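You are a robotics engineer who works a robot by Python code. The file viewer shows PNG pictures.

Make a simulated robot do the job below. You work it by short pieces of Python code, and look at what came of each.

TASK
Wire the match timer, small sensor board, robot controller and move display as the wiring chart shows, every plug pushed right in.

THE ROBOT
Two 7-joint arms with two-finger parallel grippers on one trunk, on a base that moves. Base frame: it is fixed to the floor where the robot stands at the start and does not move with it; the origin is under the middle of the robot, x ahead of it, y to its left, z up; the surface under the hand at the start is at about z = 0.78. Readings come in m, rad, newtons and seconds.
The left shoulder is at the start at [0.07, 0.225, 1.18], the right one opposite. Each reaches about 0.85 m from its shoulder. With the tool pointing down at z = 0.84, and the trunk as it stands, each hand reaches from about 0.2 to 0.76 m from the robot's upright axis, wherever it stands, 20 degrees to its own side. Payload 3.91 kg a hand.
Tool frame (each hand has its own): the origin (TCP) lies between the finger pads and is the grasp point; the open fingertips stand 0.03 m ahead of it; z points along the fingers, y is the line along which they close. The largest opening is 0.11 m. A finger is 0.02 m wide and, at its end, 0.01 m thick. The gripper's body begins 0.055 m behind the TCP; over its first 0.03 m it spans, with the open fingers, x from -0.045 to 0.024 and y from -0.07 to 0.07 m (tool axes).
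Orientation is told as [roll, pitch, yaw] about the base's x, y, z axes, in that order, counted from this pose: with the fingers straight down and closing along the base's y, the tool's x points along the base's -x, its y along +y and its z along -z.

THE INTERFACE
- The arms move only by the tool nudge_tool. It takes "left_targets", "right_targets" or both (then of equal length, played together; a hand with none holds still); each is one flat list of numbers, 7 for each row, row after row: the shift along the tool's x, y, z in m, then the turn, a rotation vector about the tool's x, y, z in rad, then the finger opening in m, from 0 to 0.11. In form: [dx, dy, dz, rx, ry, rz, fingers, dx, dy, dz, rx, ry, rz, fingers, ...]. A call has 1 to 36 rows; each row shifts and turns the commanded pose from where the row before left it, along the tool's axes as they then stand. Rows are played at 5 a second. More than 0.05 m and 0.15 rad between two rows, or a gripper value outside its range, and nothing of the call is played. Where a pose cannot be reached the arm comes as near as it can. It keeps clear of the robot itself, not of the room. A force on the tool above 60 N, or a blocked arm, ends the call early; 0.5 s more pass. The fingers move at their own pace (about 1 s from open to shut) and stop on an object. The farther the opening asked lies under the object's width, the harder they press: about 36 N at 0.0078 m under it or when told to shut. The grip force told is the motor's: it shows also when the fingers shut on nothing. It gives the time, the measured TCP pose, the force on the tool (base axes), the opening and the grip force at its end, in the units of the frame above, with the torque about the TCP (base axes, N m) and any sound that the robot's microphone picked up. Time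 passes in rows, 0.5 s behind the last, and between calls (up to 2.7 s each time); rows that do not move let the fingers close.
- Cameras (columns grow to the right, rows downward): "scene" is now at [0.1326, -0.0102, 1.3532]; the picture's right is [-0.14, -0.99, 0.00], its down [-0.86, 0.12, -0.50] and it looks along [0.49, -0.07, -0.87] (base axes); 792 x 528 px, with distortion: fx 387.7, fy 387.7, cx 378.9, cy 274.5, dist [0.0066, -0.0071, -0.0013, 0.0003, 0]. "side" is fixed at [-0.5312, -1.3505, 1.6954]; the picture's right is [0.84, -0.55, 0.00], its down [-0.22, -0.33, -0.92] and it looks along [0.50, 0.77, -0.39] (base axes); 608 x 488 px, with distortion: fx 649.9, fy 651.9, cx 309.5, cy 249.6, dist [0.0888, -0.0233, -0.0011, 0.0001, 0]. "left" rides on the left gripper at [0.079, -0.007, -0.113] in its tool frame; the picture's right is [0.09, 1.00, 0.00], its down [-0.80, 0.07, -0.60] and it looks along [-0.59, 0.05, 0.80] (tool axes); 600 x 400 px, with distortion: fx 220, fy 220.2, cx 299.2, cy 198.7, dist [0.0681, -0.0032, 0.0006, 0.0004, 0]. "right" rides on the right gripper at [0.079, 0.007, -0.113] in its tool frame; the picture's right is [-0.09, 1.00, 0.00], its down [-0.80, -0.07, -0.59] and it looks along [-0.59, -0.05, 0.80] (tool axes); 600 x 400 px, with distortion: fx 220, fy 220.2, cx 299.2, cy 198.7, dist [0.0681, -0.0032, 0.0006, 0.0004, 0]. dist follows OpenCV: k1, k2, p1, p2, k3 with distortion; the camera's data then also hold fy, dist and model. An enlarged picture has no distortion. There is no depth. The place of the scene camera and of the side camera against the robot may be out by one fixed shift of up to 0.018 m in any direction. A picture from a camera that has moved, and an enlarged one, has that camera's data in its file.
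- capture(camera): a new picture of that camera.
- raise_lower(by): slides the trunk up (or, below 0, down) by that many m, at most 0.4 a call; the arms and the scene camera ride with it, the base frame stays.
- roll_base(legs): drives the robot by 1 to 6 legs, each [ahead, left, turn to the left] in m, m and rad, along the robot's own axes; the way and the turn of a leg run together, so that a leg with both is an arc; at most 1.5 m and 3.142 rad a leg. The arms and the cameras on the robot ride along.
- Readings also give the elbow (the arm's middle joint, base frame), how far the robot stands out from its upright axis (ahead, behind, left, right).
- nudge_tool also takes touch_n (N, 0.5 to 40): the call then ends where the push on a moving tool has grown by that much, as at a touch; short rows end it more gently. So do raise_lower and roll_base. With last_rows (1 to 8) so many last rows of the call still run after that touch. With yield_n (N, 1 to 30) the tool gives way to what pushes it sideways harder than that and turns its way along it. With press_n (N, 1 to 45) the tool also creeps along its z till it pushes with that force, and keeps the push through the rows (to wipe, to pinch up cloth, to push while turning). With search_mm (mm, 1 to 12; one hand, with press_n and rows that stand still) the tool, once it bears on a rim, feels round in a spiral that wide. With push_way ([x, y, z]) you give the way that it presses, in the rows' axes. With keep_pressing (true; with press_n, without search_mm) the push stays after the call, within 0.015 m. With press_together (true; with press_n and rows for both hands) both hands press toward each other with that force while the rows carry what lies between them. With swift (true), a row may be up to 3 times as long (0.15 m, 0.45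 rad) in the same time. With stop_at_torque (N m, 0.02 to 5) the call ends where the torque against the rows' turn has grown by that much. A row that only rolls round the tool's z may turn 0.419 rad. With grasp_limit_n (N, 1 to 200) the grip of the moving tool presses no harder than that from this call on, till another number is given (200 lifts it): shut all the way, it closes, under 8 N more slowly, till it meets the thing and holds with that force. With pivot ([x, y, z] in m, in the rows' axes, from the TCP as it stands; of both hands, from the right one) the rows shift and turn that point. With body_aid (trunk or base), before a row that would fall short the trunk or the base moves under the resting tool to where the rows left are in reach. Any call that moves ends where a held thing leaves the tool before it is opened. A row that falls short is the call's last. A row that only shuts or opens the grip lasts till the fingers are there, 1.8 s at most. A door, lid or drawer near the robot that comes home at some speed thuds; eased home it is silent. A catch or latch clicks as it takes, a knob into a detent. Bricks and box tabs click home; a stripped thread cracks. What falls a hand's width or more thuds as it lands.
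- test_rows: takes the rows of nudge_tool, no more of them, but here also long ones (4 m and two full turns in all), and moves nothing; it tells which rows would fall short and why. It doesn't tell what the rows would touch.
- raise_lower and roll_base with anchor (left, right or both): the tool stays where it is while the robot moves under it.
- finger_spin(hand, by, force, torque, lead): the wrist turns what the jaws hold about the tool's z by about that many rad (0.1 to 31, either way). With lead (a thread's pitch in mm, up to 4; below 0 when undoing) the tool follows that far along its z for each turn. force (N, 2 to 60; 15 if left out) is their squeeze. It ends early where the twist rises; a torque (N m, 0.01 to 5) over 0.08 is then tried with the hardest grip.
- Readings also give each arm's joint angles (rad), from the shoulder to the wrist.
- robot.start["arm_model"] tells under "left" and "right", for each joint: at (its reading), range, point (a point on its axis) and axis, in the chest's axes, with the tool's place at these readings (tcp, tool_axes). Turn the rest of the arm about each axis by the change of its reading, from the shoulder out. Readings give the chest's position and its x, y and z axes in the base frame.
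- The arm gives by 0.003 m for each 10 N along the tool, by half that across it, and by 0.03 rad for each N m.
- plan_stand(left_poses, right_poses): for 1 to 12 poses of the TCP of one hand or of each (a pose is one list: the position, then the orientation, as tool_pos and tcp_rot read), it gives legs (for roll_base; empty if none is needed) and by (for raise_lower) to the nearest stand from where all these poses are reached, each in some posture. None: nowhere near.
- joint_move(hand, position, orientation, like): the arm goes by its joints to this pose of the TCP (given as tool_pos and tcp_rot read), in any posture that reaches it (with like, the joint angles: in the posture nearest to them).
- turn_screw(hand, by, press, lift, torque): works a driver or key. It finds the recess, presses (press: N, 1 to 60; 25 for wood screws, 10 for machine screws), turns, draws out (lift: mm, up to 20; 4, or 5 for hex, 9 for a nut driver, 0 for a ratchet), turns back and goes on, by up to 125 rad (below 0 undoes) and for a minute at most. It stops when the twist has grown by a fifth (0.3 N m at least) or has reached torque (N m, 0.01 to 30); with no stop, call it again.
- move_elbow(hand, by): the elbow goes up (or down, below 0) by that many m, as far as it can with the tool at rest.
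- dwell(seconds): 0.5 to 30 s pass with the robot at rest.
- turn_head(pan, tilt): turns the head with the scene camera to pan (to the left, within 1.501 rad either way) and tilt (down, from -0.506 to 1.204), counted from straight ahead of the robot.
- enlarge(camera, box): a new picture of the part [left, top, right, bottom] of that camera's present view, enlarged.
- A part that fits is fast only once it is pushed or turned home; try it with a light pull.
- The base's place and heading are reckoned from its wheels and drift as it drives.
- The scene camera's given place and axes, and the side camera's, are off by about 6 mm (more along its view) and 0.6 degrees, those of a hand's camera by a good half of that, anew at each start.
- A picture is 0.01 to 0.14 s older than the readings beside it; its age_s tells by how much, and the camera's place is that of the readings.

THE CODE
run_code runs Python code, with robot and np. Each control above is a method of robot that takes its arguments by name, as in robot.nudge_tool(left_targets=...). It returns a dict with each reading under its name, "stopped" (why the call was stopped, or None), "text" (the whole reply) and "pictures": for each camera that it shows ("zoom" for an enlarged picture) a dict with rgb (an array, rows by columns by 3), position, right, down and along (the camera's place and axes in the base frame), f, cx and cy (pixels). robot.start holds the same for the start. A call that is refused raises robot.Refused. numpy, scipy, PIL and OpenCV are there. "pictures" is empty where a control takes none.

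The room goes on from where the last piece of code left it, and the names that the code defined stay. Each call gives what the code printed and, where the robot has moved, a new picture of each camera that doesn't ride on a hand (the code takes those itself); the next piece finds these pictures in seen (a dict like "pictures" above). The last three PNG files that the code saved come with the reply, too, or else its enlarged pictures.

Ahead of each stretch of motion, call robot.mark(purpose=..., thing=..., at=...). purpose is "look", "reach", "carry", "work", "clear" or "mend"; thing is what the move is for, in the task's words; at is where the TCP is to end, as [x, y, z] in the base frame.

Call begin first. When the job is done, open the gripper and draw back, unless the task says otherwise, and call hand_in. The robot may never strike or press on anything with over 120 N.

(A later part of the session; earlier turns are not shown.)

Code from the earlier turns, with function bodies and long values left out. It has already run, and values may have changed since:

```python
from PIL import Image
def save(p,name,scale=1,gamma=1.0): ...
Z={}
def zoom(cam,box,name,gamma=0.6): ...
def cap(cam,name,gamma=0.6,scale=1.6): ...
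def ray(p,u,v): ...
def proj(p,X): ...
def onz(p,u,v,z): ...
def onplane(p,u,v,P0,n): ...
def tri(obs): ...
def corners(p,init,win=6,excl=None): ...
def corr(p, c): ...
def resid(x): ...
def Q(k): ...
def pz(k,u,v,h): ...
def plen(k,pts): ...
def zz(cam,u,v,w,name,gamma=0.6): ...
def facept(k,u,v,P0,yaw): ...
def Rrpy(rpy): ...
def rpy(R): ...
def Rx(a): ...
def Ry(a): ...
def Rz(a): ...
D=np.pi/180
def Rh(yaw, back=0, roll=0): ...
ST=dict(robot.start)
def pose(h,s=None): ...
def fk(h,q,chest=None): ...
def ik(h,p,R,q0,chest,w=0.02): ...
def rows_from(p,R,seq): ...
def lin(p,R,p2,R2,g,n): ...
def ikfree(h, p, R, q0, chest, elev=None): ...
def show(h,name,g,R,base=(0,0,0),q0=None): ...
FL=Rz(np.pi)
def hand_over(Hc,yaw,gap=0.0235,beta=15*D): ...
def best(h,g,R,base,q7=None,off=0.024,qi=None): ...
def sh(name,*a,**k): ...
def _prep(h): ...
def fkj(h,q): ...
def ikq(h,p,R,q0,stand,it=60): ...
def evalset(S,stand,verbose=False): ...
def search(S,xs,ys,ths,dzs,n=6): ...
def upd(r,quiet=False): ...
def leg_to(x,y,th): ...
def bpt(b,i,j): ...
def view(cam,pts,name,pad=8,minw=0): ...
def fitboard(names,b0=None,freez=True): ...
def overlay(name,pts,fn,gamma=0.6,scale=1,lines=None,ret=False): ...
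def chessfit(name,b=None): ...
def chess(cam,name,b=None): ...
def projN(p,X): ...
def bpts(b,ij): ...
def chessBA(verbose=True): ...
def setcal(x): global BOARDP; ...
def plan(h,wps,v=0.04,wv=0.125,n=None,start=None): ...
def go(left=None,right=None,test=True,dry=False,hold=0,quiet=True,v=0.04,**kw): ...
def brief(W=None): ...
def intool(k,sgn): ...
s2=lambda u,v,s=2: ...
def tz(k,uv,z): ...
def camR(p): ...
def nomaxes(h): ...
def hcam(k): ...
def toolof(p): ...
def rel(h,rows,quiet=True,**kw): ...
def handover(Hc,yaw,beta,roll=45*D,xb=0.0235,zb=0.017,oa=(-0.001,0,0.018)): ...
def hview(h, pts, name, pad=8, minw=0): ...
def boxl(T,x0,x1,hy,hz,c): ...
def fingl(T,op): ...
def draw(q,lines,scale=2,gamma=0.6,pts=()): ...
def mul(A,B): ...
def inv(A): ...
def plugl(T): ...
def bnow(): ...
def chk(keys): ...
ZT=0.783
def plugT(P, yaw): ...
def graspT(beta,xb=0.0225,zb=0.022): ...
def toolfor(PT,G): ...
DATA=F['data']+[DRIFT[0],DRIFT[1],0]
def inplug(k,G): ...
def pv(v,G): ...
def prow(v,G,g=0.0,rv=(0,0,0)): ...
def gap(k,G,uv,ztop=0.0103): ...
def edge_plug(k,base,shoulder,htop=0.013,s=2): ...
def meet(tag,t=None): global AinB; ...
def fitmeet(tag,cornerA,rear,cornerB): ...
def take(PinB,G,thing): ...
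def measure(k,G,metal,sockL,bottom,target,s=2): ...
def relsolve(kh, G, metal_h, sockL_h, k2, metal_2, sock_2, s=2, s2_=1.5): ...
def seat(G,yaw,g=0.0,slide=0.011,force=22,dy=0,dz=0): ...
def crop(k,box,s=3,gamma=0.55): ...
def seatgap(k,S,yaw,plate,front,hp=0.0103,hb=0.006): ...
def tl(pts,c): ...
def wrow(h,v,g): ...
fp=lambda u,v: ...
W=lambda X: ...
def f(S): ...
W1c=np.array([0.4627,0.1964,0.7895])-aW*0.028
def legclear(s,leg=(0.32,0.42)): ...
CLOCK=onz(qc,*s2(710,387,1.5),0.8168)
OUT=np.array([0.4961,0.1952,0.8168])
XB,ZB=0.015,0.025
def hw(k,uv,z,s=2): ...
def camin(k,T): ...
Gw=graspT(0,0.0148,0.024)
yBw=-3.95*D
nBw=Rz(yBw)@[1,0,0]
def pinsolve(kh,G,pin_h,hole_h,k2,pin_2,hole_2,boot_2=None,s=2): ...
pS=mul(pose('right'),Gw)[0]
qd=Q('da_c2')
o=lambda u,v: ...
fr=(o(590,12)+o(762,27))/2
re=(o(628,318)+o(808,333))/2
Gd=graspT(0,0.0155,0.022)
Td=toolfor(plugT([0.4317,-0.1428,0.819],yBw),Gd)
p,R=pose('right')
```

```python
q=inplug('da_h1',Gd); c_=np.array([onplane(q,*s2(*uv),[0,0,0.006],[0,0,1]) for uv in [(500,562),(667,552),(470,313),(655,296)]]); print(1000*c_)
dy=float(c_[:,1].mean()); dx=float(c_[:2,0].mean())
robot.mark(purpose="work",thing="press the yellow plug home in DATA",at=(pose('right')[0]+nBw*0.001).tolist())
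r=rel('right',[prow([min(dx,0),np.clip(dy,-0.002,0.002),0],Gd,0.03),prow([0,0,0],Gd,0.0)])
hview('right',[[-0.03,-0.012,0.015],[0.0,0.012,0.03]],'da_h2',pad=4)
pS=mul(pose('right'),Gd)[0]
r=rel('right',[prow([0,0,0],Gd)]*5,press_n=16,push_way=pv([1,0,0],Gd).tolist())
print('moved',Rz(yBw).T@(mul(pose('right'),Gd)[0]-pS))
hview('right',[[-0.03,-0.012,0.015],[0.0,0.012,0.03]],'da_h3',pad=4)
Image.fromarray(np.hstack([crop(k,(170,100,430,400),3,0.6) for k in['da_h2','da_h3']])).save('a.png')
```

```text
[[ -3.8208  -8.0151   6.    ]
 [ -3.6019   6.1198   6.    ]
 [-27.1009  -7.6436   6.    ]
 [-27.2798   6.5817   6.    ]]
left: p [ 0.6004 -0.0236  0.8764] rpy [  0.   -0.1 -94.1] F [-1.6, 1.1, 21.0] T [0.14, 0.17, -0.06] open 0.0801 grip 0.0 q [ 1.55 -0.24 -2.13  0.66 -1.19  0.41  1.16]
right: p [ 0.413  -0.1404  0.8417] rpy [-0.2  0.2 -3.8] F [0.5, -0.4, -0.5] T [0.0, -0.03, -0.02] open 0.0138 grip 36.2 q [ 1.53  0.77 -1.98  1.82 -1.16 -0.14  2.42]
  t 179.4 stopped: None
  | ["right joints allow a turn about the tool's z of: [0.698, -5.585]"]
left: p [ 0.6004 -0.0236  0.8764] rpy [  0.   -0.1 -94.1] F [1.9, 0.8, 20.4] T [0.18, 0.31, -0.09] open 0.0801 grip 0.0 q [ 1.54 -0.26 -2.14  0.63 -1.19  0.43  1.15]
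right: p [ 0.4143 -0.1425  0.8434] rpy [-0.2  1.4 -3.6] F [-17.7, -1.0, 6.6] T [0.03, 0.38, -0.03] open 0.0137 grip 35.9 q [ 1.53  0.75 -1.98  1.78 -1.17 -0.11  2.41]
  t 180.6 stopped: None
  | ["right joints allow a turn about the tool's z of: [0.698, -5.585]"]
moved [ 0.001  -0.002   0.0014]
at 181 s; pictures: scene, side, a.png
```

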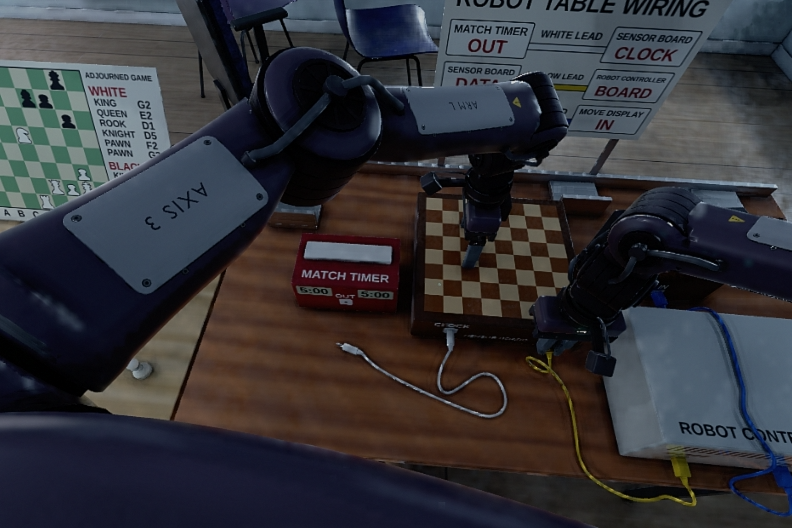

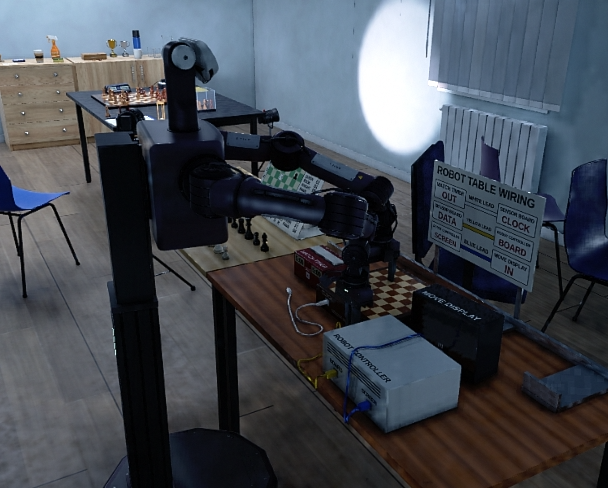

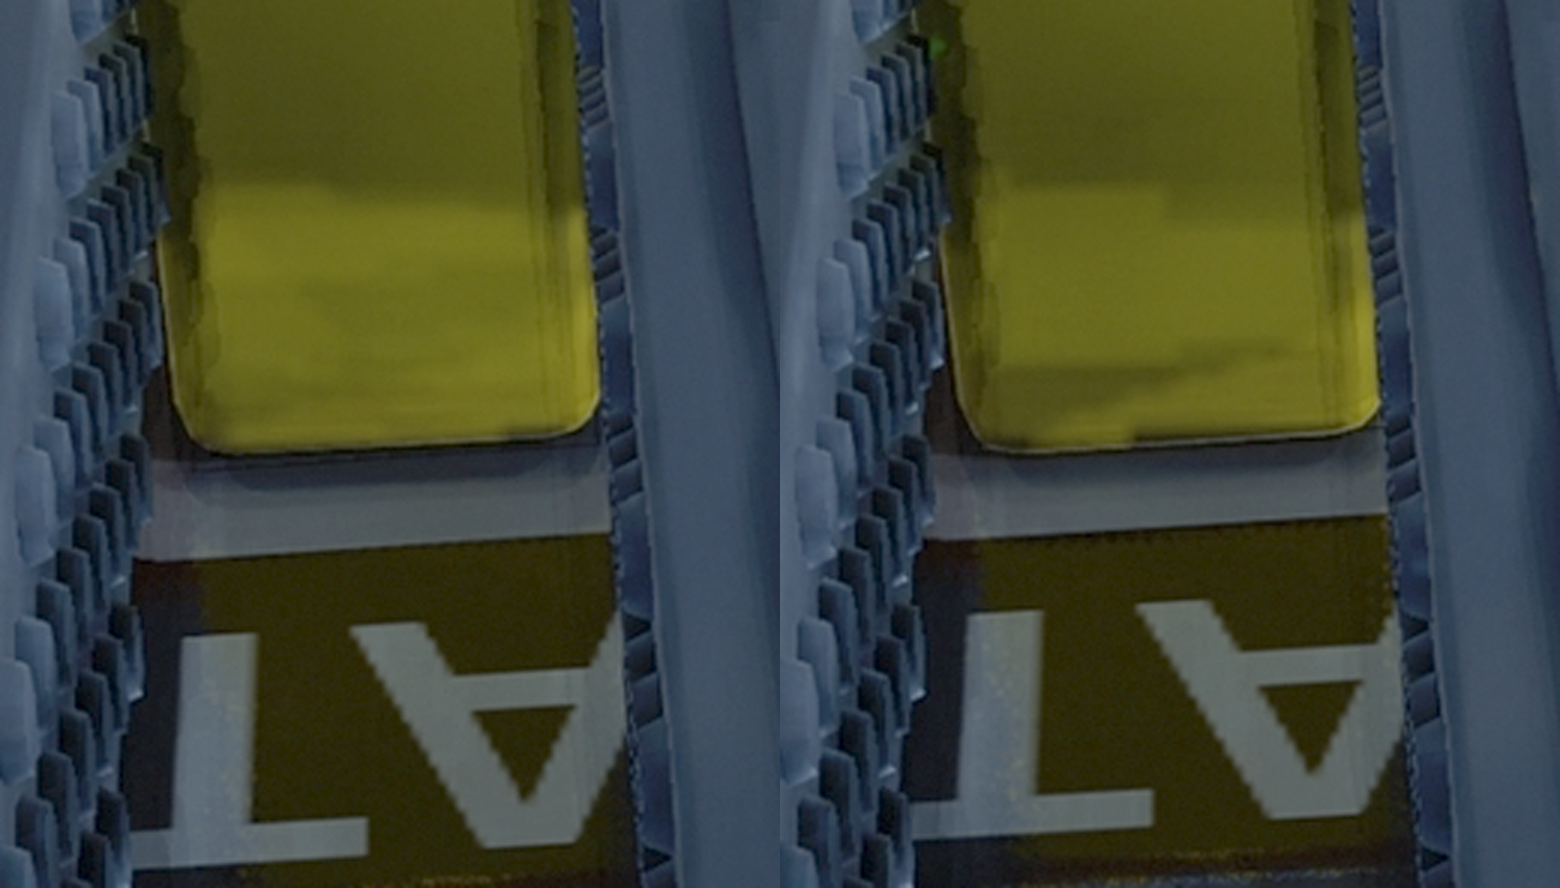

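```python
view('scene',[W1c+[0.06,0.08,0.03],W1c+[-0.06,-0.04,0]],'w_c2',pad=6); save(Z['w_c2'],'a.png',1.5,0.6)
qt=Q('tm_c1'); 
for nm,uv in [('BL',(272,131)),('BR',(1027,178)),('FL',(189,515)),('FR',(1008,578))]: print(nm,onz(qt,*s2(*uv,1.5),0.866))
for nm,uv in [('rBL',(312,197)),('rBR',(961,236)),('rFL',(288,315)),('rFR',(955,355))]: print(nm,onz(qt,*s2(*uv,1.5),0.874))
print('stand plate',[onz(qt,*s2(*uv,1.5),ZT) for uv in [(25,82),(388,104)]])
```

```text
BL [0.6103 0.2778 0.866 ]
BR [0.5994 0.0991 0.866 ]
FL [0.5045 0.2837 0.866 ]
FR [0.4915 0.1055 0.866 ]
rBL [0.5851 0.2644 0.874 ]
rBR [0.5765 0.1152 0.874 ]
rFL [0.5521 0.2662 0.874 ]
rFR [0.5437 0.1168 0.874 ]
stand plate [array([0.6908, 0.368 , 0.783 ]), array([0.6848, 0.2677, 0.783 ])]
at 181 s; pictures: a.png
```

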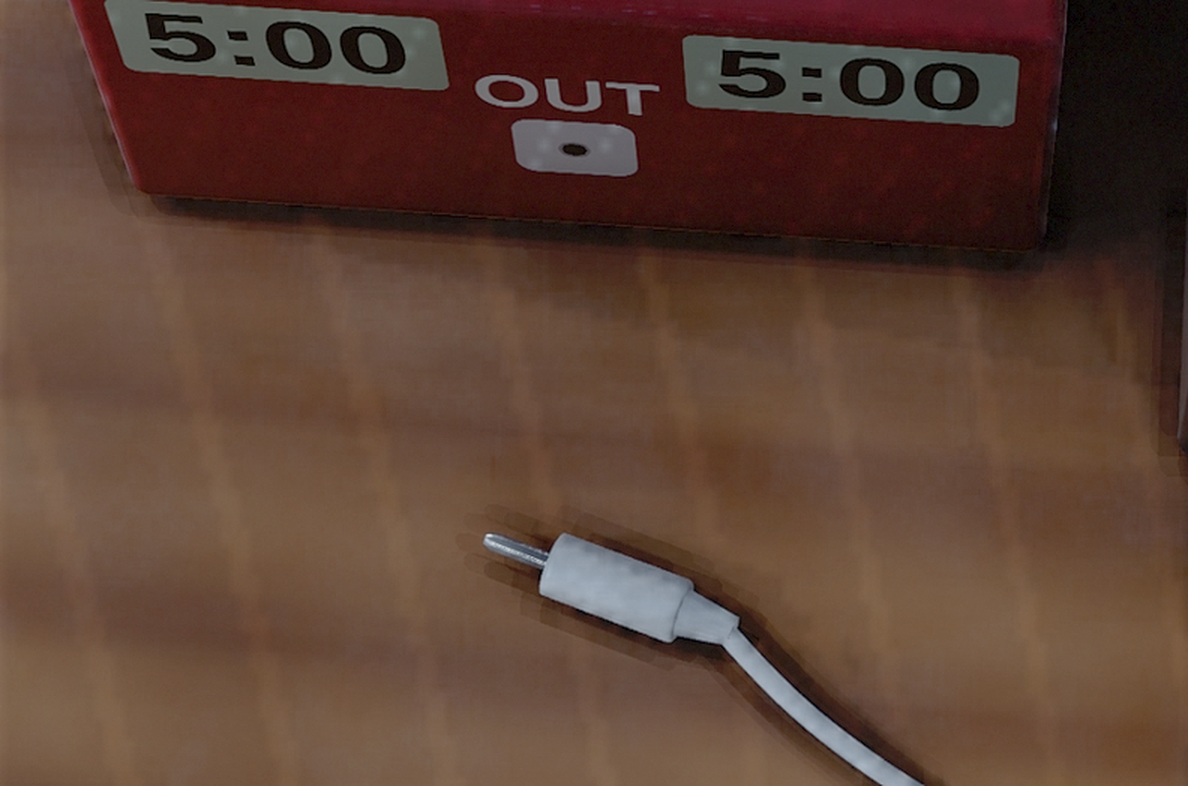

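```python
robot.mark(purpose="clear",thing="yellow plug in DATA",at=(pose('right')[0]+[0,0,0.03]).tolist())
r=rel('right',[prow([-0.008,0,0],Gd),prow([0,0,0],Gd,0.03)])
yT=-3.5*D; nT=Rz(yT)@[1,0,0]
fr2=np.array([0.4257,0.1988,0.7880]); yw2=70*D; a2=Rz(yw2)@[1,0,0]; Rg2=Rh(yw2,0,-5*D); pg2=fr2-a2*XB-Rg2[:,2]*ZB; pre2=pg2-Rg2[:,2]*0.03
RLt=Rh(yT)@FL; pLt=np.array([0.629,0.1875,0.843]); oz=np.array([0,0,0.005])
p,R=pose('right'); pl,Rl=pose('left')
WRr=[(p+[-0.004,0,0.03],R,0.03,0.02),(np.array([0.40,-0.07,0.895]),Rh(8*D),0.022),(np.array([0.405,0.12,0.885]),Rh(56*D,0,-3*D),0.022),(pre2,Rg2,0.022,0.03)]
WLl=[(pl+[0,0.005,0.04],Rl,0.08),(np.array([0.625,0.09,0.945]),Rh(-140*D),0.08),(pLt+oz+[0.003,-0.003,0.075],RLt,0.08),(pLt+oz,RLt,0.08,0.02)]
go(left=WLl,right=WRr,dry=True)
```

```text
left: p [ 0.6004 -0.0236  0.8764] rpy [  0.   -0.1 -94.1] F [-2.1, 1.4, 19.0] T [0.1, 0.13, -0.05] open 0.0801 grip 0.1 q [ 1.55 -0.24 -2.13  0.66 -1.19  0.41  1.17]
right: p [ 0.415  -0.1408  0.8423] rpy [-0.3  0.4 -3.6] F [-0.3, 0.2, -0.9] T [0.01, 0.02, -0.03] open 0.0298 grip 0.2 q [ 1.52  0.76 -1.97  1.81 -1.16 -0.13  2.41]
  t 181.7 stopped: None
  | ["right joints allow a turn about the tool's z of: [0.698, -5.585]"]
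19 rows: every row is in reach
at 182 s; pictures: scene, side
```

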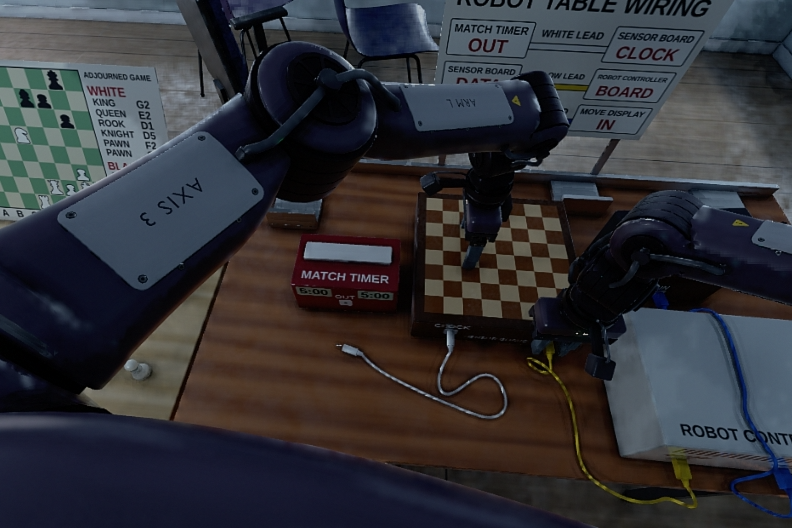

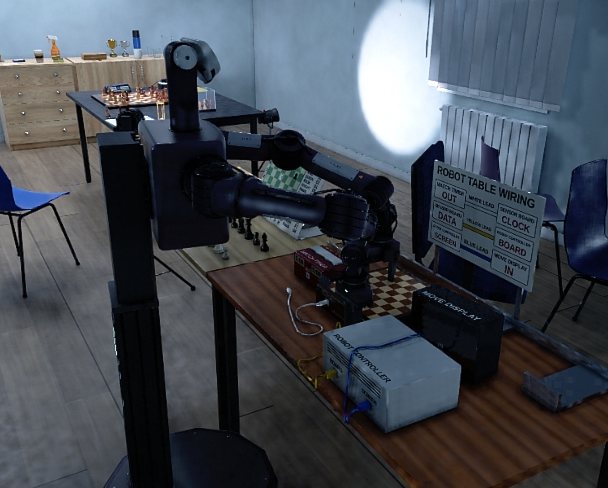

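```python
robot.mark(purpose="reach",thing="white lead's second plug (left hand goes behind the match timer)",at=pg2.tolist())
r=go(left=WLl,right=WRr)
hview('right',[[-0.035,-0.02,0.06],[0.03,0.02,0.06],[0,0,0.02]],'w2_h1',pad=8); save(Z['w2_h1'],'a.png',2,0.7)
hview('left',[[-0.03,-0.07,0.06],[0.02,0.07,0.06],[-0.03,0,-0.03]],'bk_h1',pad=8); save(Z['bk_h1'],'b.png',2,0.6)
view('side',[[0.48,0.3,0.92],[0.66,0.12,0.87],[0.48,0.08,0.8],[0.41,0.2,0.78]],'tm_s3',pad=4); save(Z['tm_s3'],'c.png',2,0.6)
```

```text
left: p [0.6276 0.185  0.839 ] rpy [  0.3   0.1 176.6] F [0.8, 0.3, -0.1] T [0.0, 0.0, -0.04] open 0.0801 grip 0.0 q [ 1.64  0.39 -2.22  1.29 -0.98  0.22 -0.43] err(mm) [-1.4 -2.5 -9. ] 0.0068
right: p [0.4178 0.1863 0.8445] rpy [-5.2 -0.1 69.8] F [0.5, -0.2, -0.8] T [0.0, -0.01, 0.02] open 0.0218 grip 0.2 q [ 1.56 -0.25 -2.02  1.5  -1.15 -0.08  1.86] err(mm) [ 1.7 -0.   1.7] 0.0047
  t 186.7 stopped: None
  rows 19 | ["left joints allow a turn about the tool's z of: [2.793, -3.84]", "right joints allow a turn about the tool's z of: [1.222, -1.222]"]
at 187 s; pictures: scene, side, a.png, b.png, c.png
```

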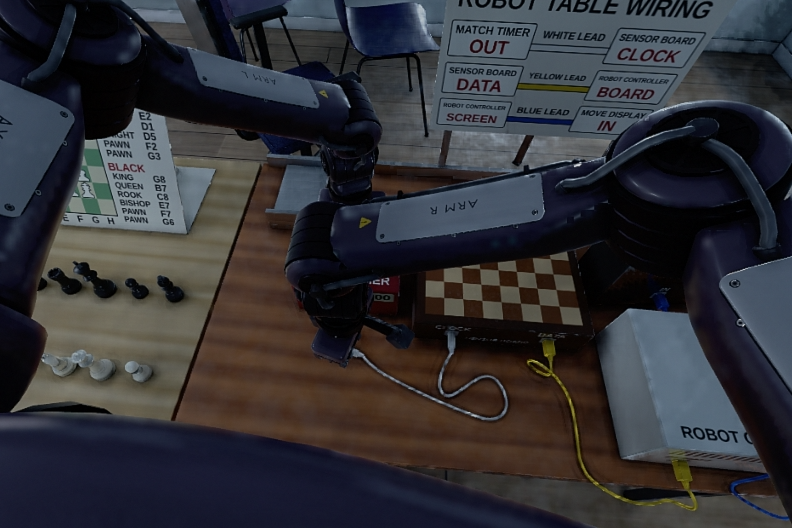

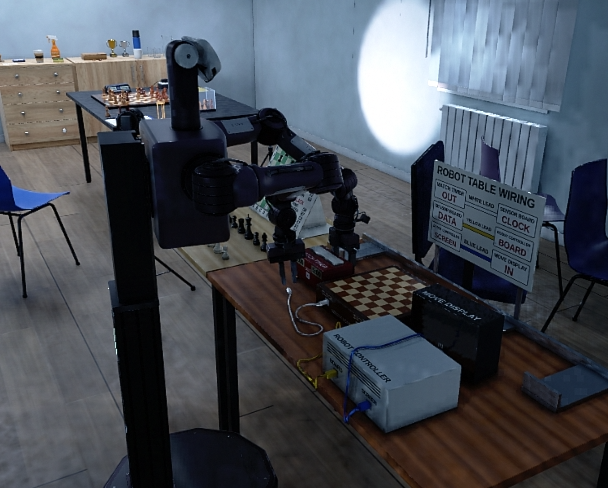

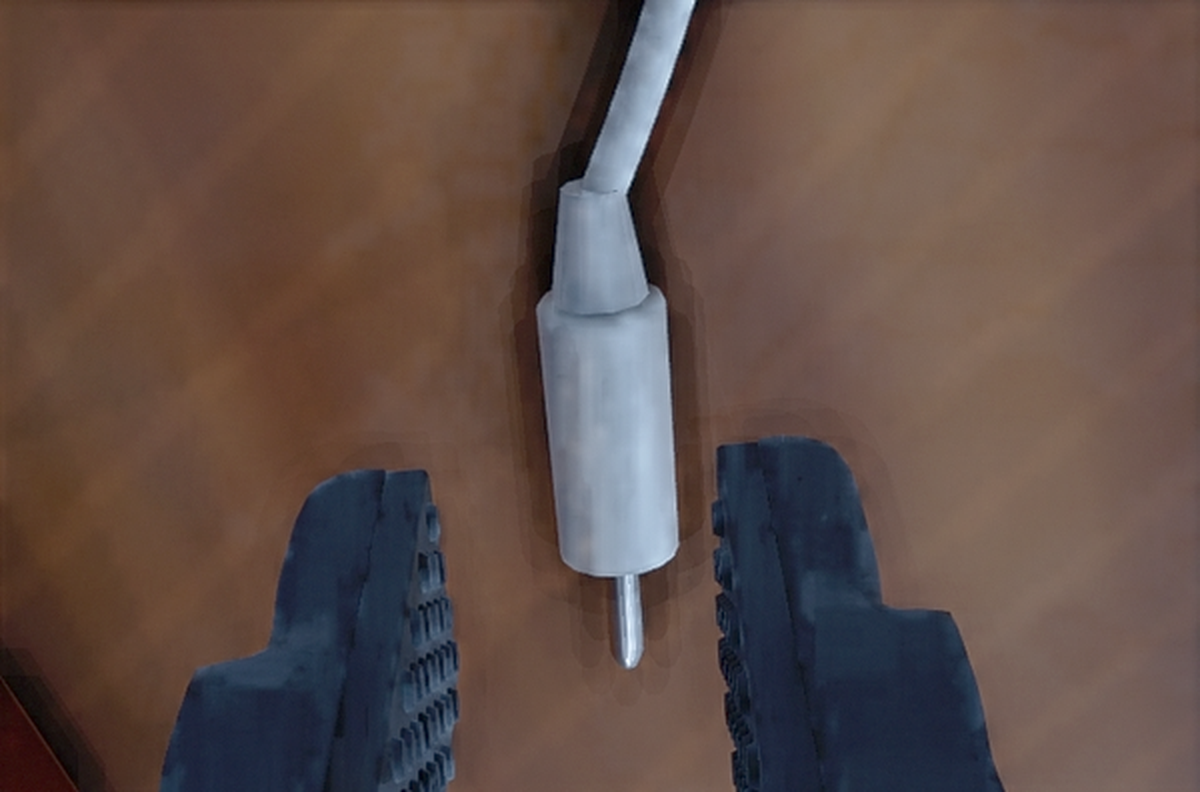

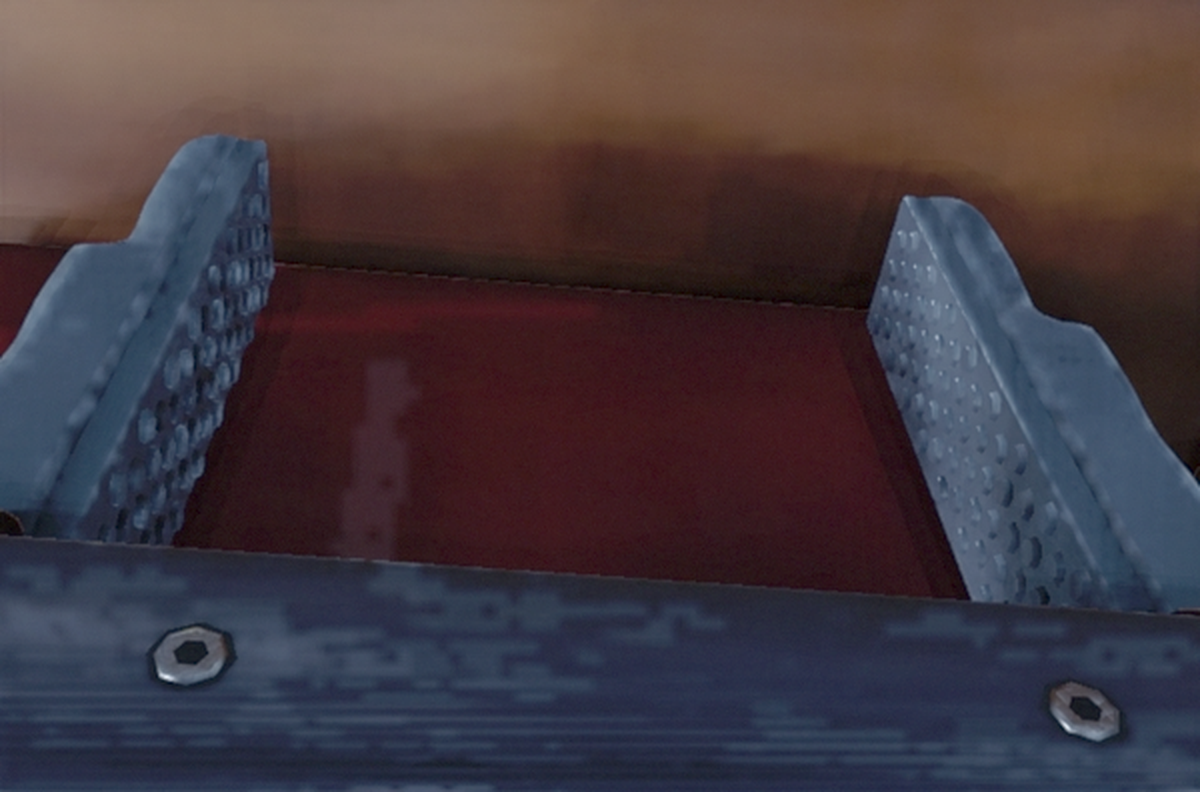

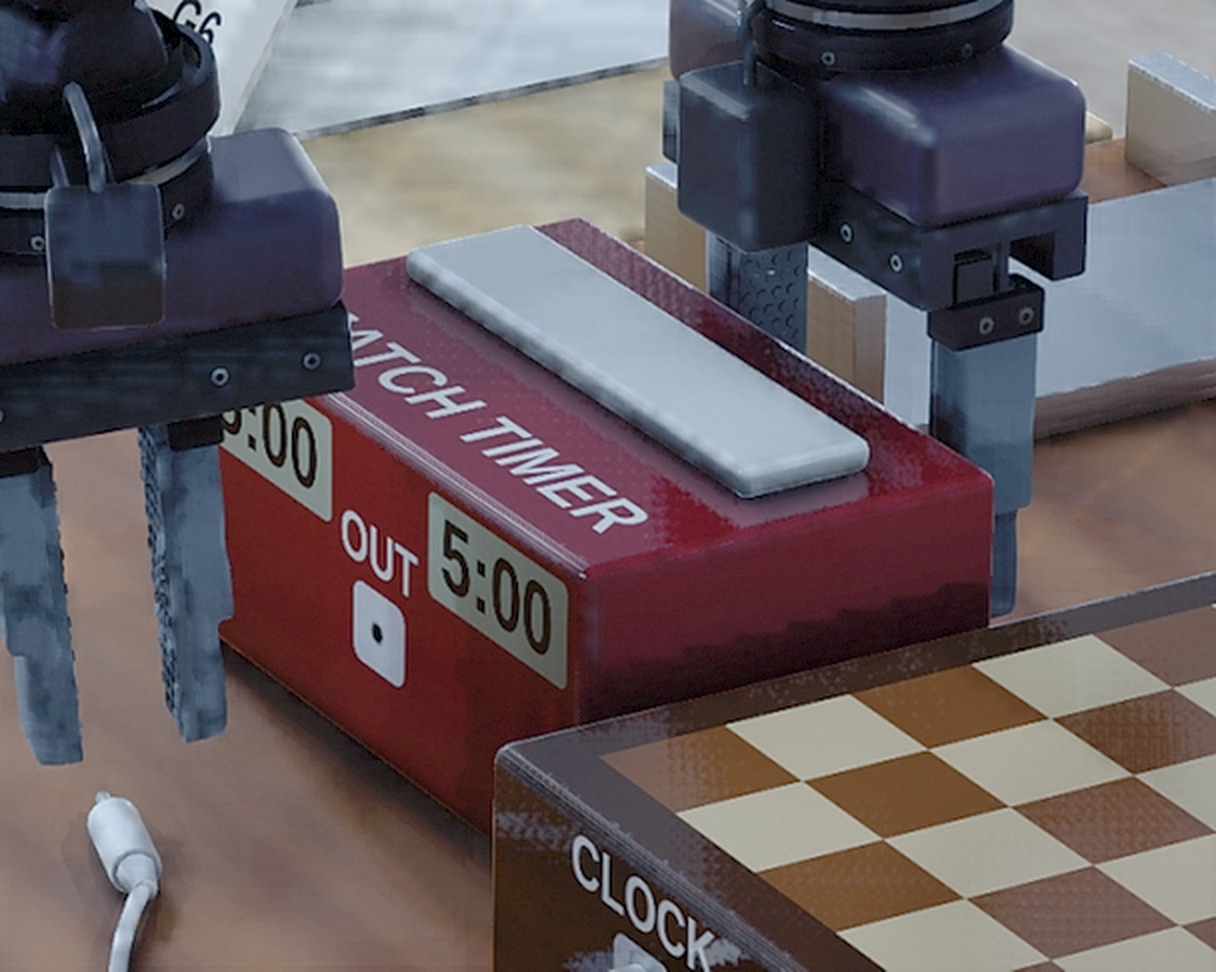

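```python
print([ (1000*hw('bk_h1',uv,ZT+0.001)[0],hw('bk_h1',uv,ZT+0.001)[1]) for uv in [(275,263),(868,310)]])
A=[hw('w2_h1',uv,0.788) for uv in [(629,668),(562,560),(678,548),(538,308),(665,297),(594,187)]]; T_=np.array([a[0] for a in A]); W_=np.array([a[1] for a in A])
fr2=(W_[1]+W_[2])/2; a=W_[0]-W_[5]; print(1000*(T_[1]+T_[2])/2,fr2,np.linalg.norm(a),np.arctan2(a[1],a[0])/D)
```

```text
[(array([-23.1849, -46.0715,  54.6783]), array([0.6072, 0.232 , 0.784 ])), (array([-23.4241,  49.7068,  55.2525]), array([0.6014, 0.1364, 0.784 ]))]
[-13.9185   2.705   56.5019] [0.4249 0.1986 0.788 ] 0.049689345495037826 69.31599491331632
at 187 s; pictures: none, as the robot has not moved
```

```python
yw2=69.6*D; a2=Rz(yw2)@[1,0,0]; Rg2=Rh(yw2,0,-5*D); pg2=fr2-a2*XB-Rg2[:,2]*ZB; print(pg2)
pl,Rl=pose('left')
r=go(left=[(pl-nT*0.0105+[0,0.003,0.002],RLt,0.08)],right=[(pg2,Rg2,0.022)],v=0.012,touch_n=5)
hview('right',[[-0.035,-0.02,0.03],[0.03,0.02,0.03],[0,0,0.01]],'w2_h2',pad=8); save(Z['w2_h2'],'a.png',2,0.7)
if ST['stopped'] is None and np.linalg.norm(pose('right')[0]-pg2)<0.003:
    r=rel('right',[[0,0,0,0,0,0,0.0]])
    hview('right',[[-0.035,-0.02,0.03],[0.03,0.02,0.03],[0,0,0.01]],'w2_h3',pad=8); save(Z['w2_h3'],'b.png',2,0.7)
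hview('left',[[-0.03,-0.07,0.06],[0.02,0.07,0.06],[-0.03,0,-0.03]],'bk_h2',pad=8); save(Z['bk_h2'],'c.png',2,0.6)
```

```text
[0.4176 0.1853 0.8129]
left: p [0.6178 0.1915 0.8406] rpy [ -0.1   0.1 176.7] F [0.8, -0.1, 0.8] T [0.0, 0.02, -0.01] open 0.0801 grip 0.1 q [ 1.66  0.42 -2.21  1.35 -0.99  0.2  -0.42] err(mm) [ 0.7  2.9 -0.4] 0.0045
right: p [0.4162 0.1842 0.813 ] rpy [-5.2 -0.1 69.8] F [0.9, -1.0, 0.9] T [0.03, 0.01, -0.02] open 0.0218 grip 0.1 q [ 1.44 -0.24 -2.02  1.43 -1.16 -0.16  1.79] err(mm) [-1.4 -1.1  0.1] 0.0057
  t 188.5 stopped: None
  rows 5 | ["left joints allow a turn about the tool's z of: [2.793, -3.665]", "right joints allow a turn about the tool's z of: [1.396, -1.222]"]
left: p [0.6181 0.1919 0.8406] rpy [ -0.2   0.  176.3] F [-0.1, -0.2, -0.6] T [0.01, 0.02, 0.02] open 0.0801 grip 0.0 q [ 1.66  0.42 -2.22  1.35 -0.99  0.2  -0.43]
right: p [0.4159 0.1848 0.8115] rpy [-5.1  0.  69.8] F [-0.1, 0.2, 0.1] T [-0.03, 0.04, 0.01] open 0.0104 grip 35.8 q [ 1.44 -0.24 -2.02  1.43 -1.16 -0.16  1.79]
  t 189.0 stopped: None
  | ["right joints allow a turn about the tool's z of: [1.396, -1.222]"]
at 189 s; pictures: scene, side, a.png, b.png, c.png
```

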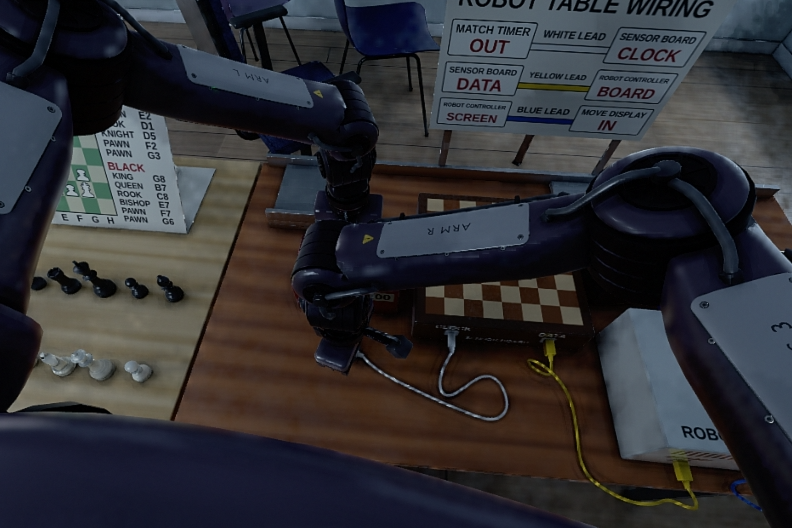

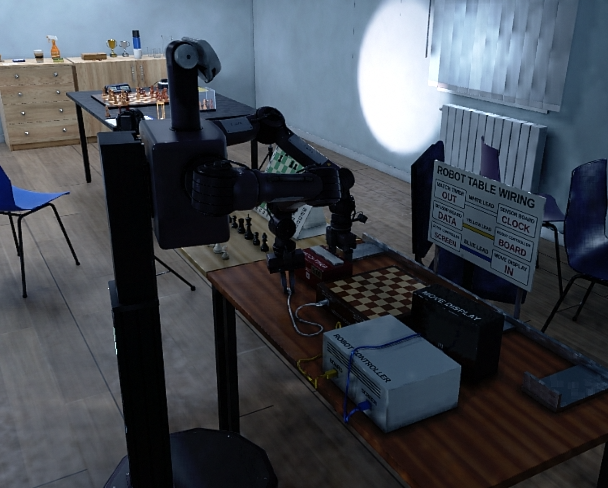

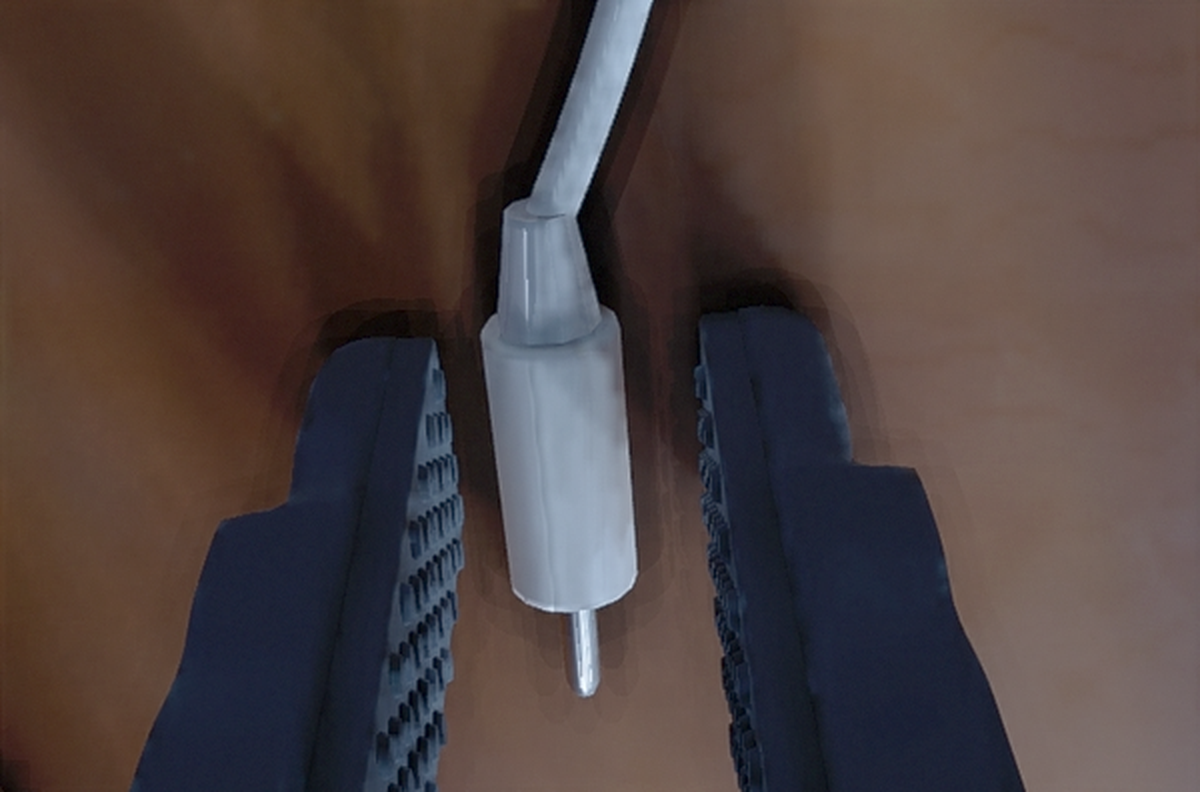

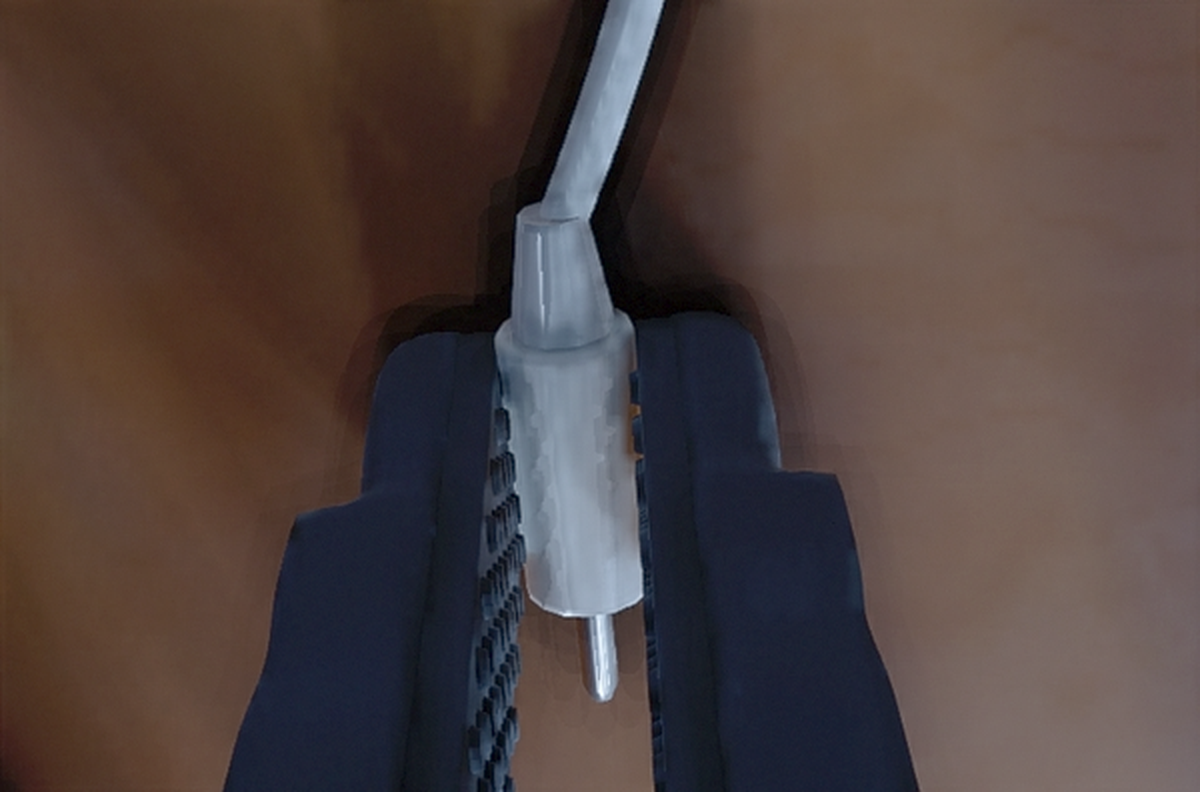

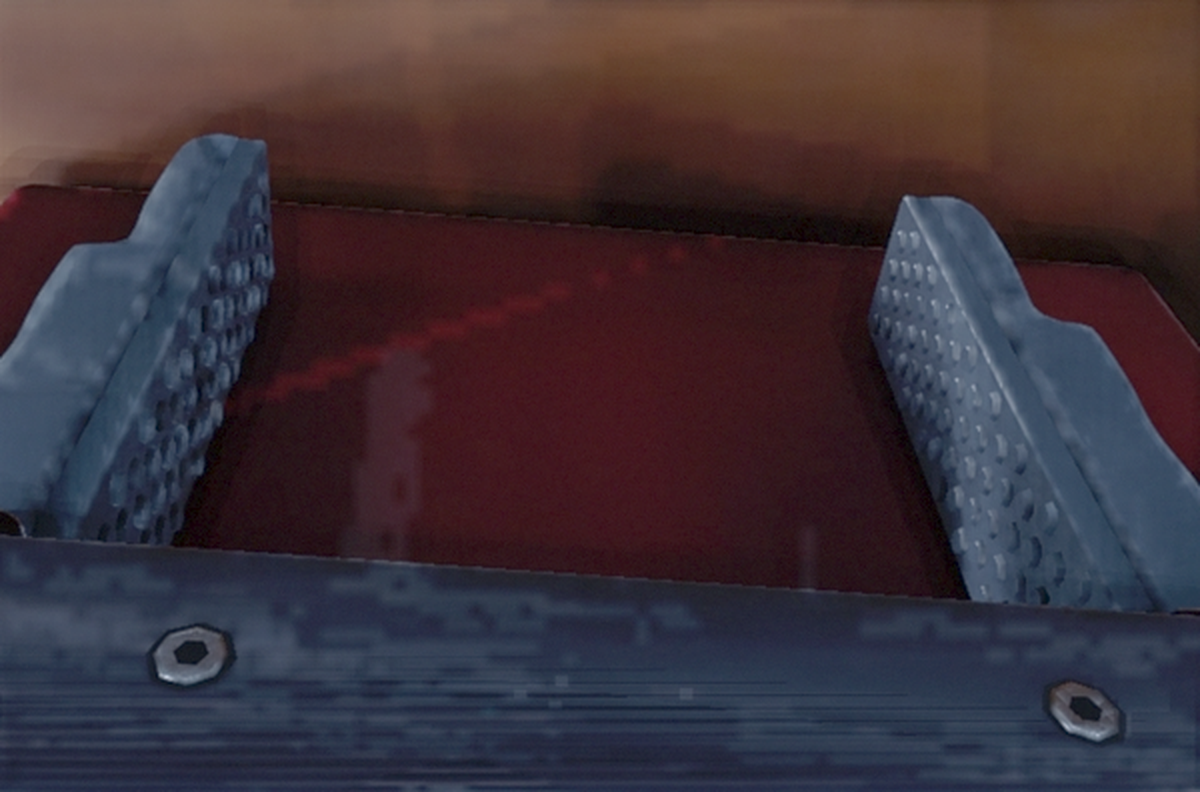

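```python
TpreO=toolfor(plugT(OUT+[0,0.001,0.0015]-nT*0.0215,yT),Gw); print(TpreO[0])
p,R=pose('right')
robot.mark(purpose="carry",thing="white plug to the match timer's OUT socket",at=TpreO[0].tolist())
r=go(right=[(p+[0,0,0.025],Rh(66*D,0,-4*D),0.0,0.02),(np.array([0.44,0.196,0.846]),Rh(12*D),0.0),(TpreO[0],TpreO[1],0.0,0.015)])
hview('right',[[-0.045,-0.012,0.015],[0.0,0.012,0.03],[-0.035,0,0.05]],'ou_h1',pad=4); save(Z['ou_h1'],'a.png',2,0.6)
view('side',[OUT+[-0.04,0,0.018],OUT+[0.01,0,-0.014]],'ou_s1',pad=3); save(Z['ou_s1'],'b.png',2,0.6)
```

```text
[0.4599 0.1984 0.8423]
left: p [0.6175 0.1915 0.8406] rpy [ -0.2   0.  176.3] F [0.1, 0.5, -0.2] T [-0.01, 0.01, -0.02] open 0.0801 grip 0.1 q [ 1.66  0.42 -2.21  1.35 -0.99  0.2  -0.42]
right: p [0.462  0.1973 0.8421] rpy [-0.2  0.5 -3.9] F [0.1, -0.1, -0.5] T [0.01, -0.04, 0.04] open 0.0104 grip 36.1 q [ 1.32 -0.25 -1.76  1.16 -1.36 -0.17  2.8 ] err(mm) [ 2.1 -1.1 -0.2] 0.0110
  t 192.0 stopped: None
  rows 13 | ["right joints allow a turn about the tool's z of: [0.175, -2.269]"]
at 192 s; pictures: scene, side, a.png, b.png
```

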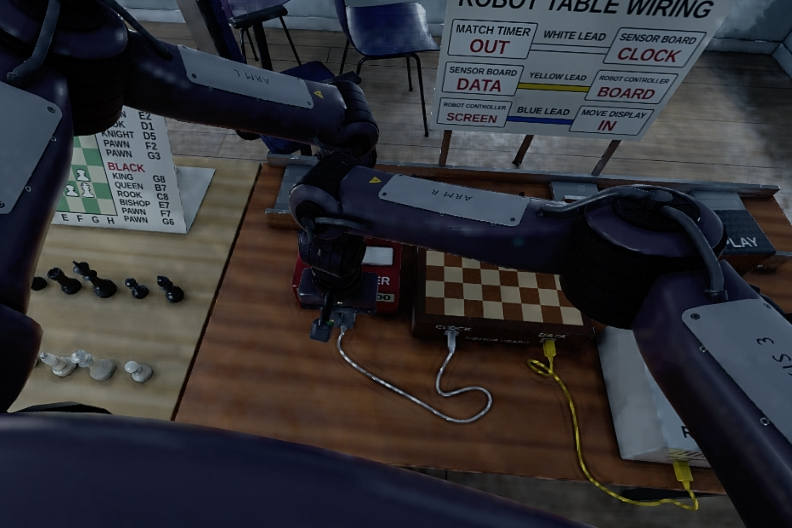

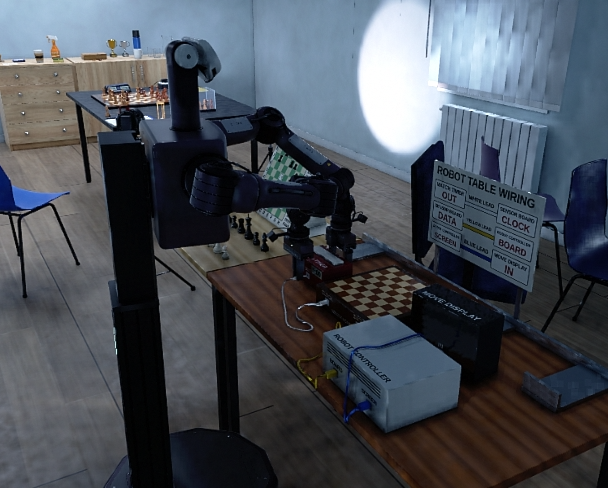

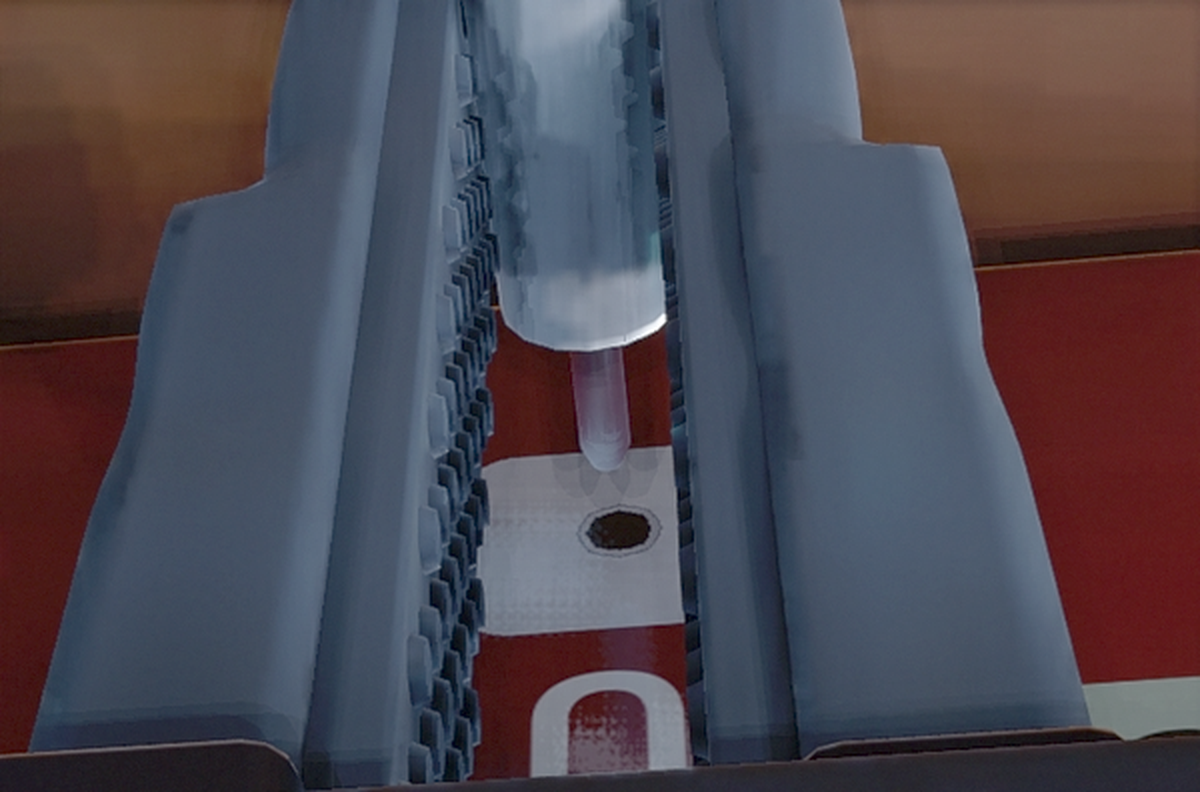

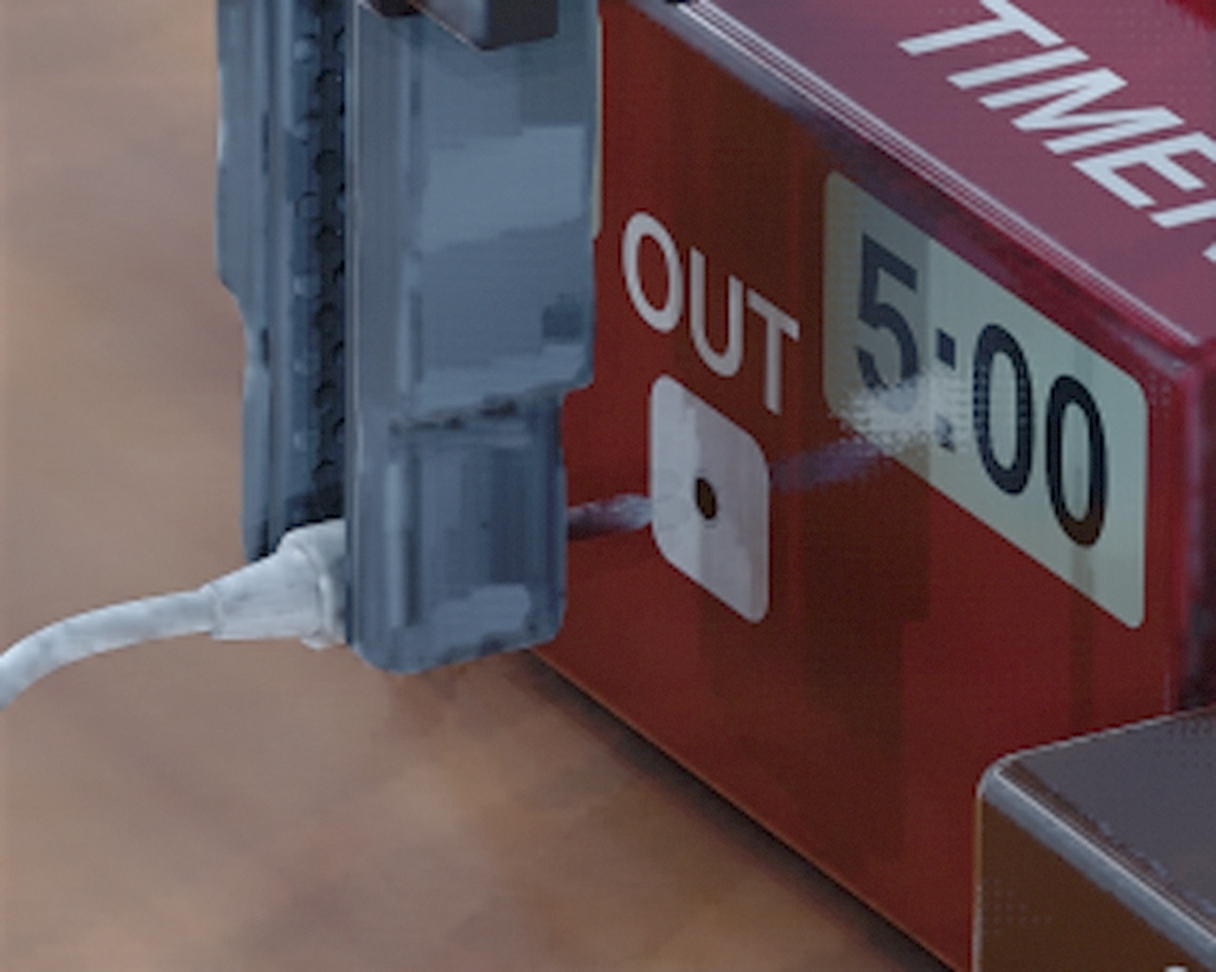

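```python
dO=pinsolve('ou_h1',Gw,(605,448),(620,531),'ou_s1',(640,510),(707,498),(213,611))
print(robot.test_rows(right_targets=[float(x) for x in np.ravel([prow([0.01,0,0],Gw)]*5)])['text'])
print([ 1000*hw('bk_h2',uv,ZT+0.001)[0] for uv in [(272,201),(884,247)]])
view('side',[[0.45,0.2,1.15],[0.65,0.19,1.15],[0.45,0.2,0.8],[0.68,0.19,0.8]],'wr_s',pad=6); save(Z['wr_s'],'a.png',2,0.5)
```

```text
hole [19.0841  0.6388 -0.5986] pin [11.206  0.185  0.   ] rel [ 7.8781  0.4538 -0.5986] [-0.   0.1 -0.1  0.1]
boot [-36.8665  -0.5077] pitch up deg 0.6050955423790929
right hand would fall short: row 5 (row 5: the arm would meet the robot's body; short by 0.009 m and 0.0 rad; no clear posture reaches the last pose from here; it does with the base 0.1 m ahead and 0.0 to the left; it does with the tool turned by [0.262, -0.017, 0.0] rad about the base axes; with body_aid the robot looks for a place from which the rows are in reach)
[array([-13.3689, -46.4362,  56.7396]), array([-12.3624,  49.7653,  56.451 ])]
at 192 s; pictures: scene, side, a.png
```

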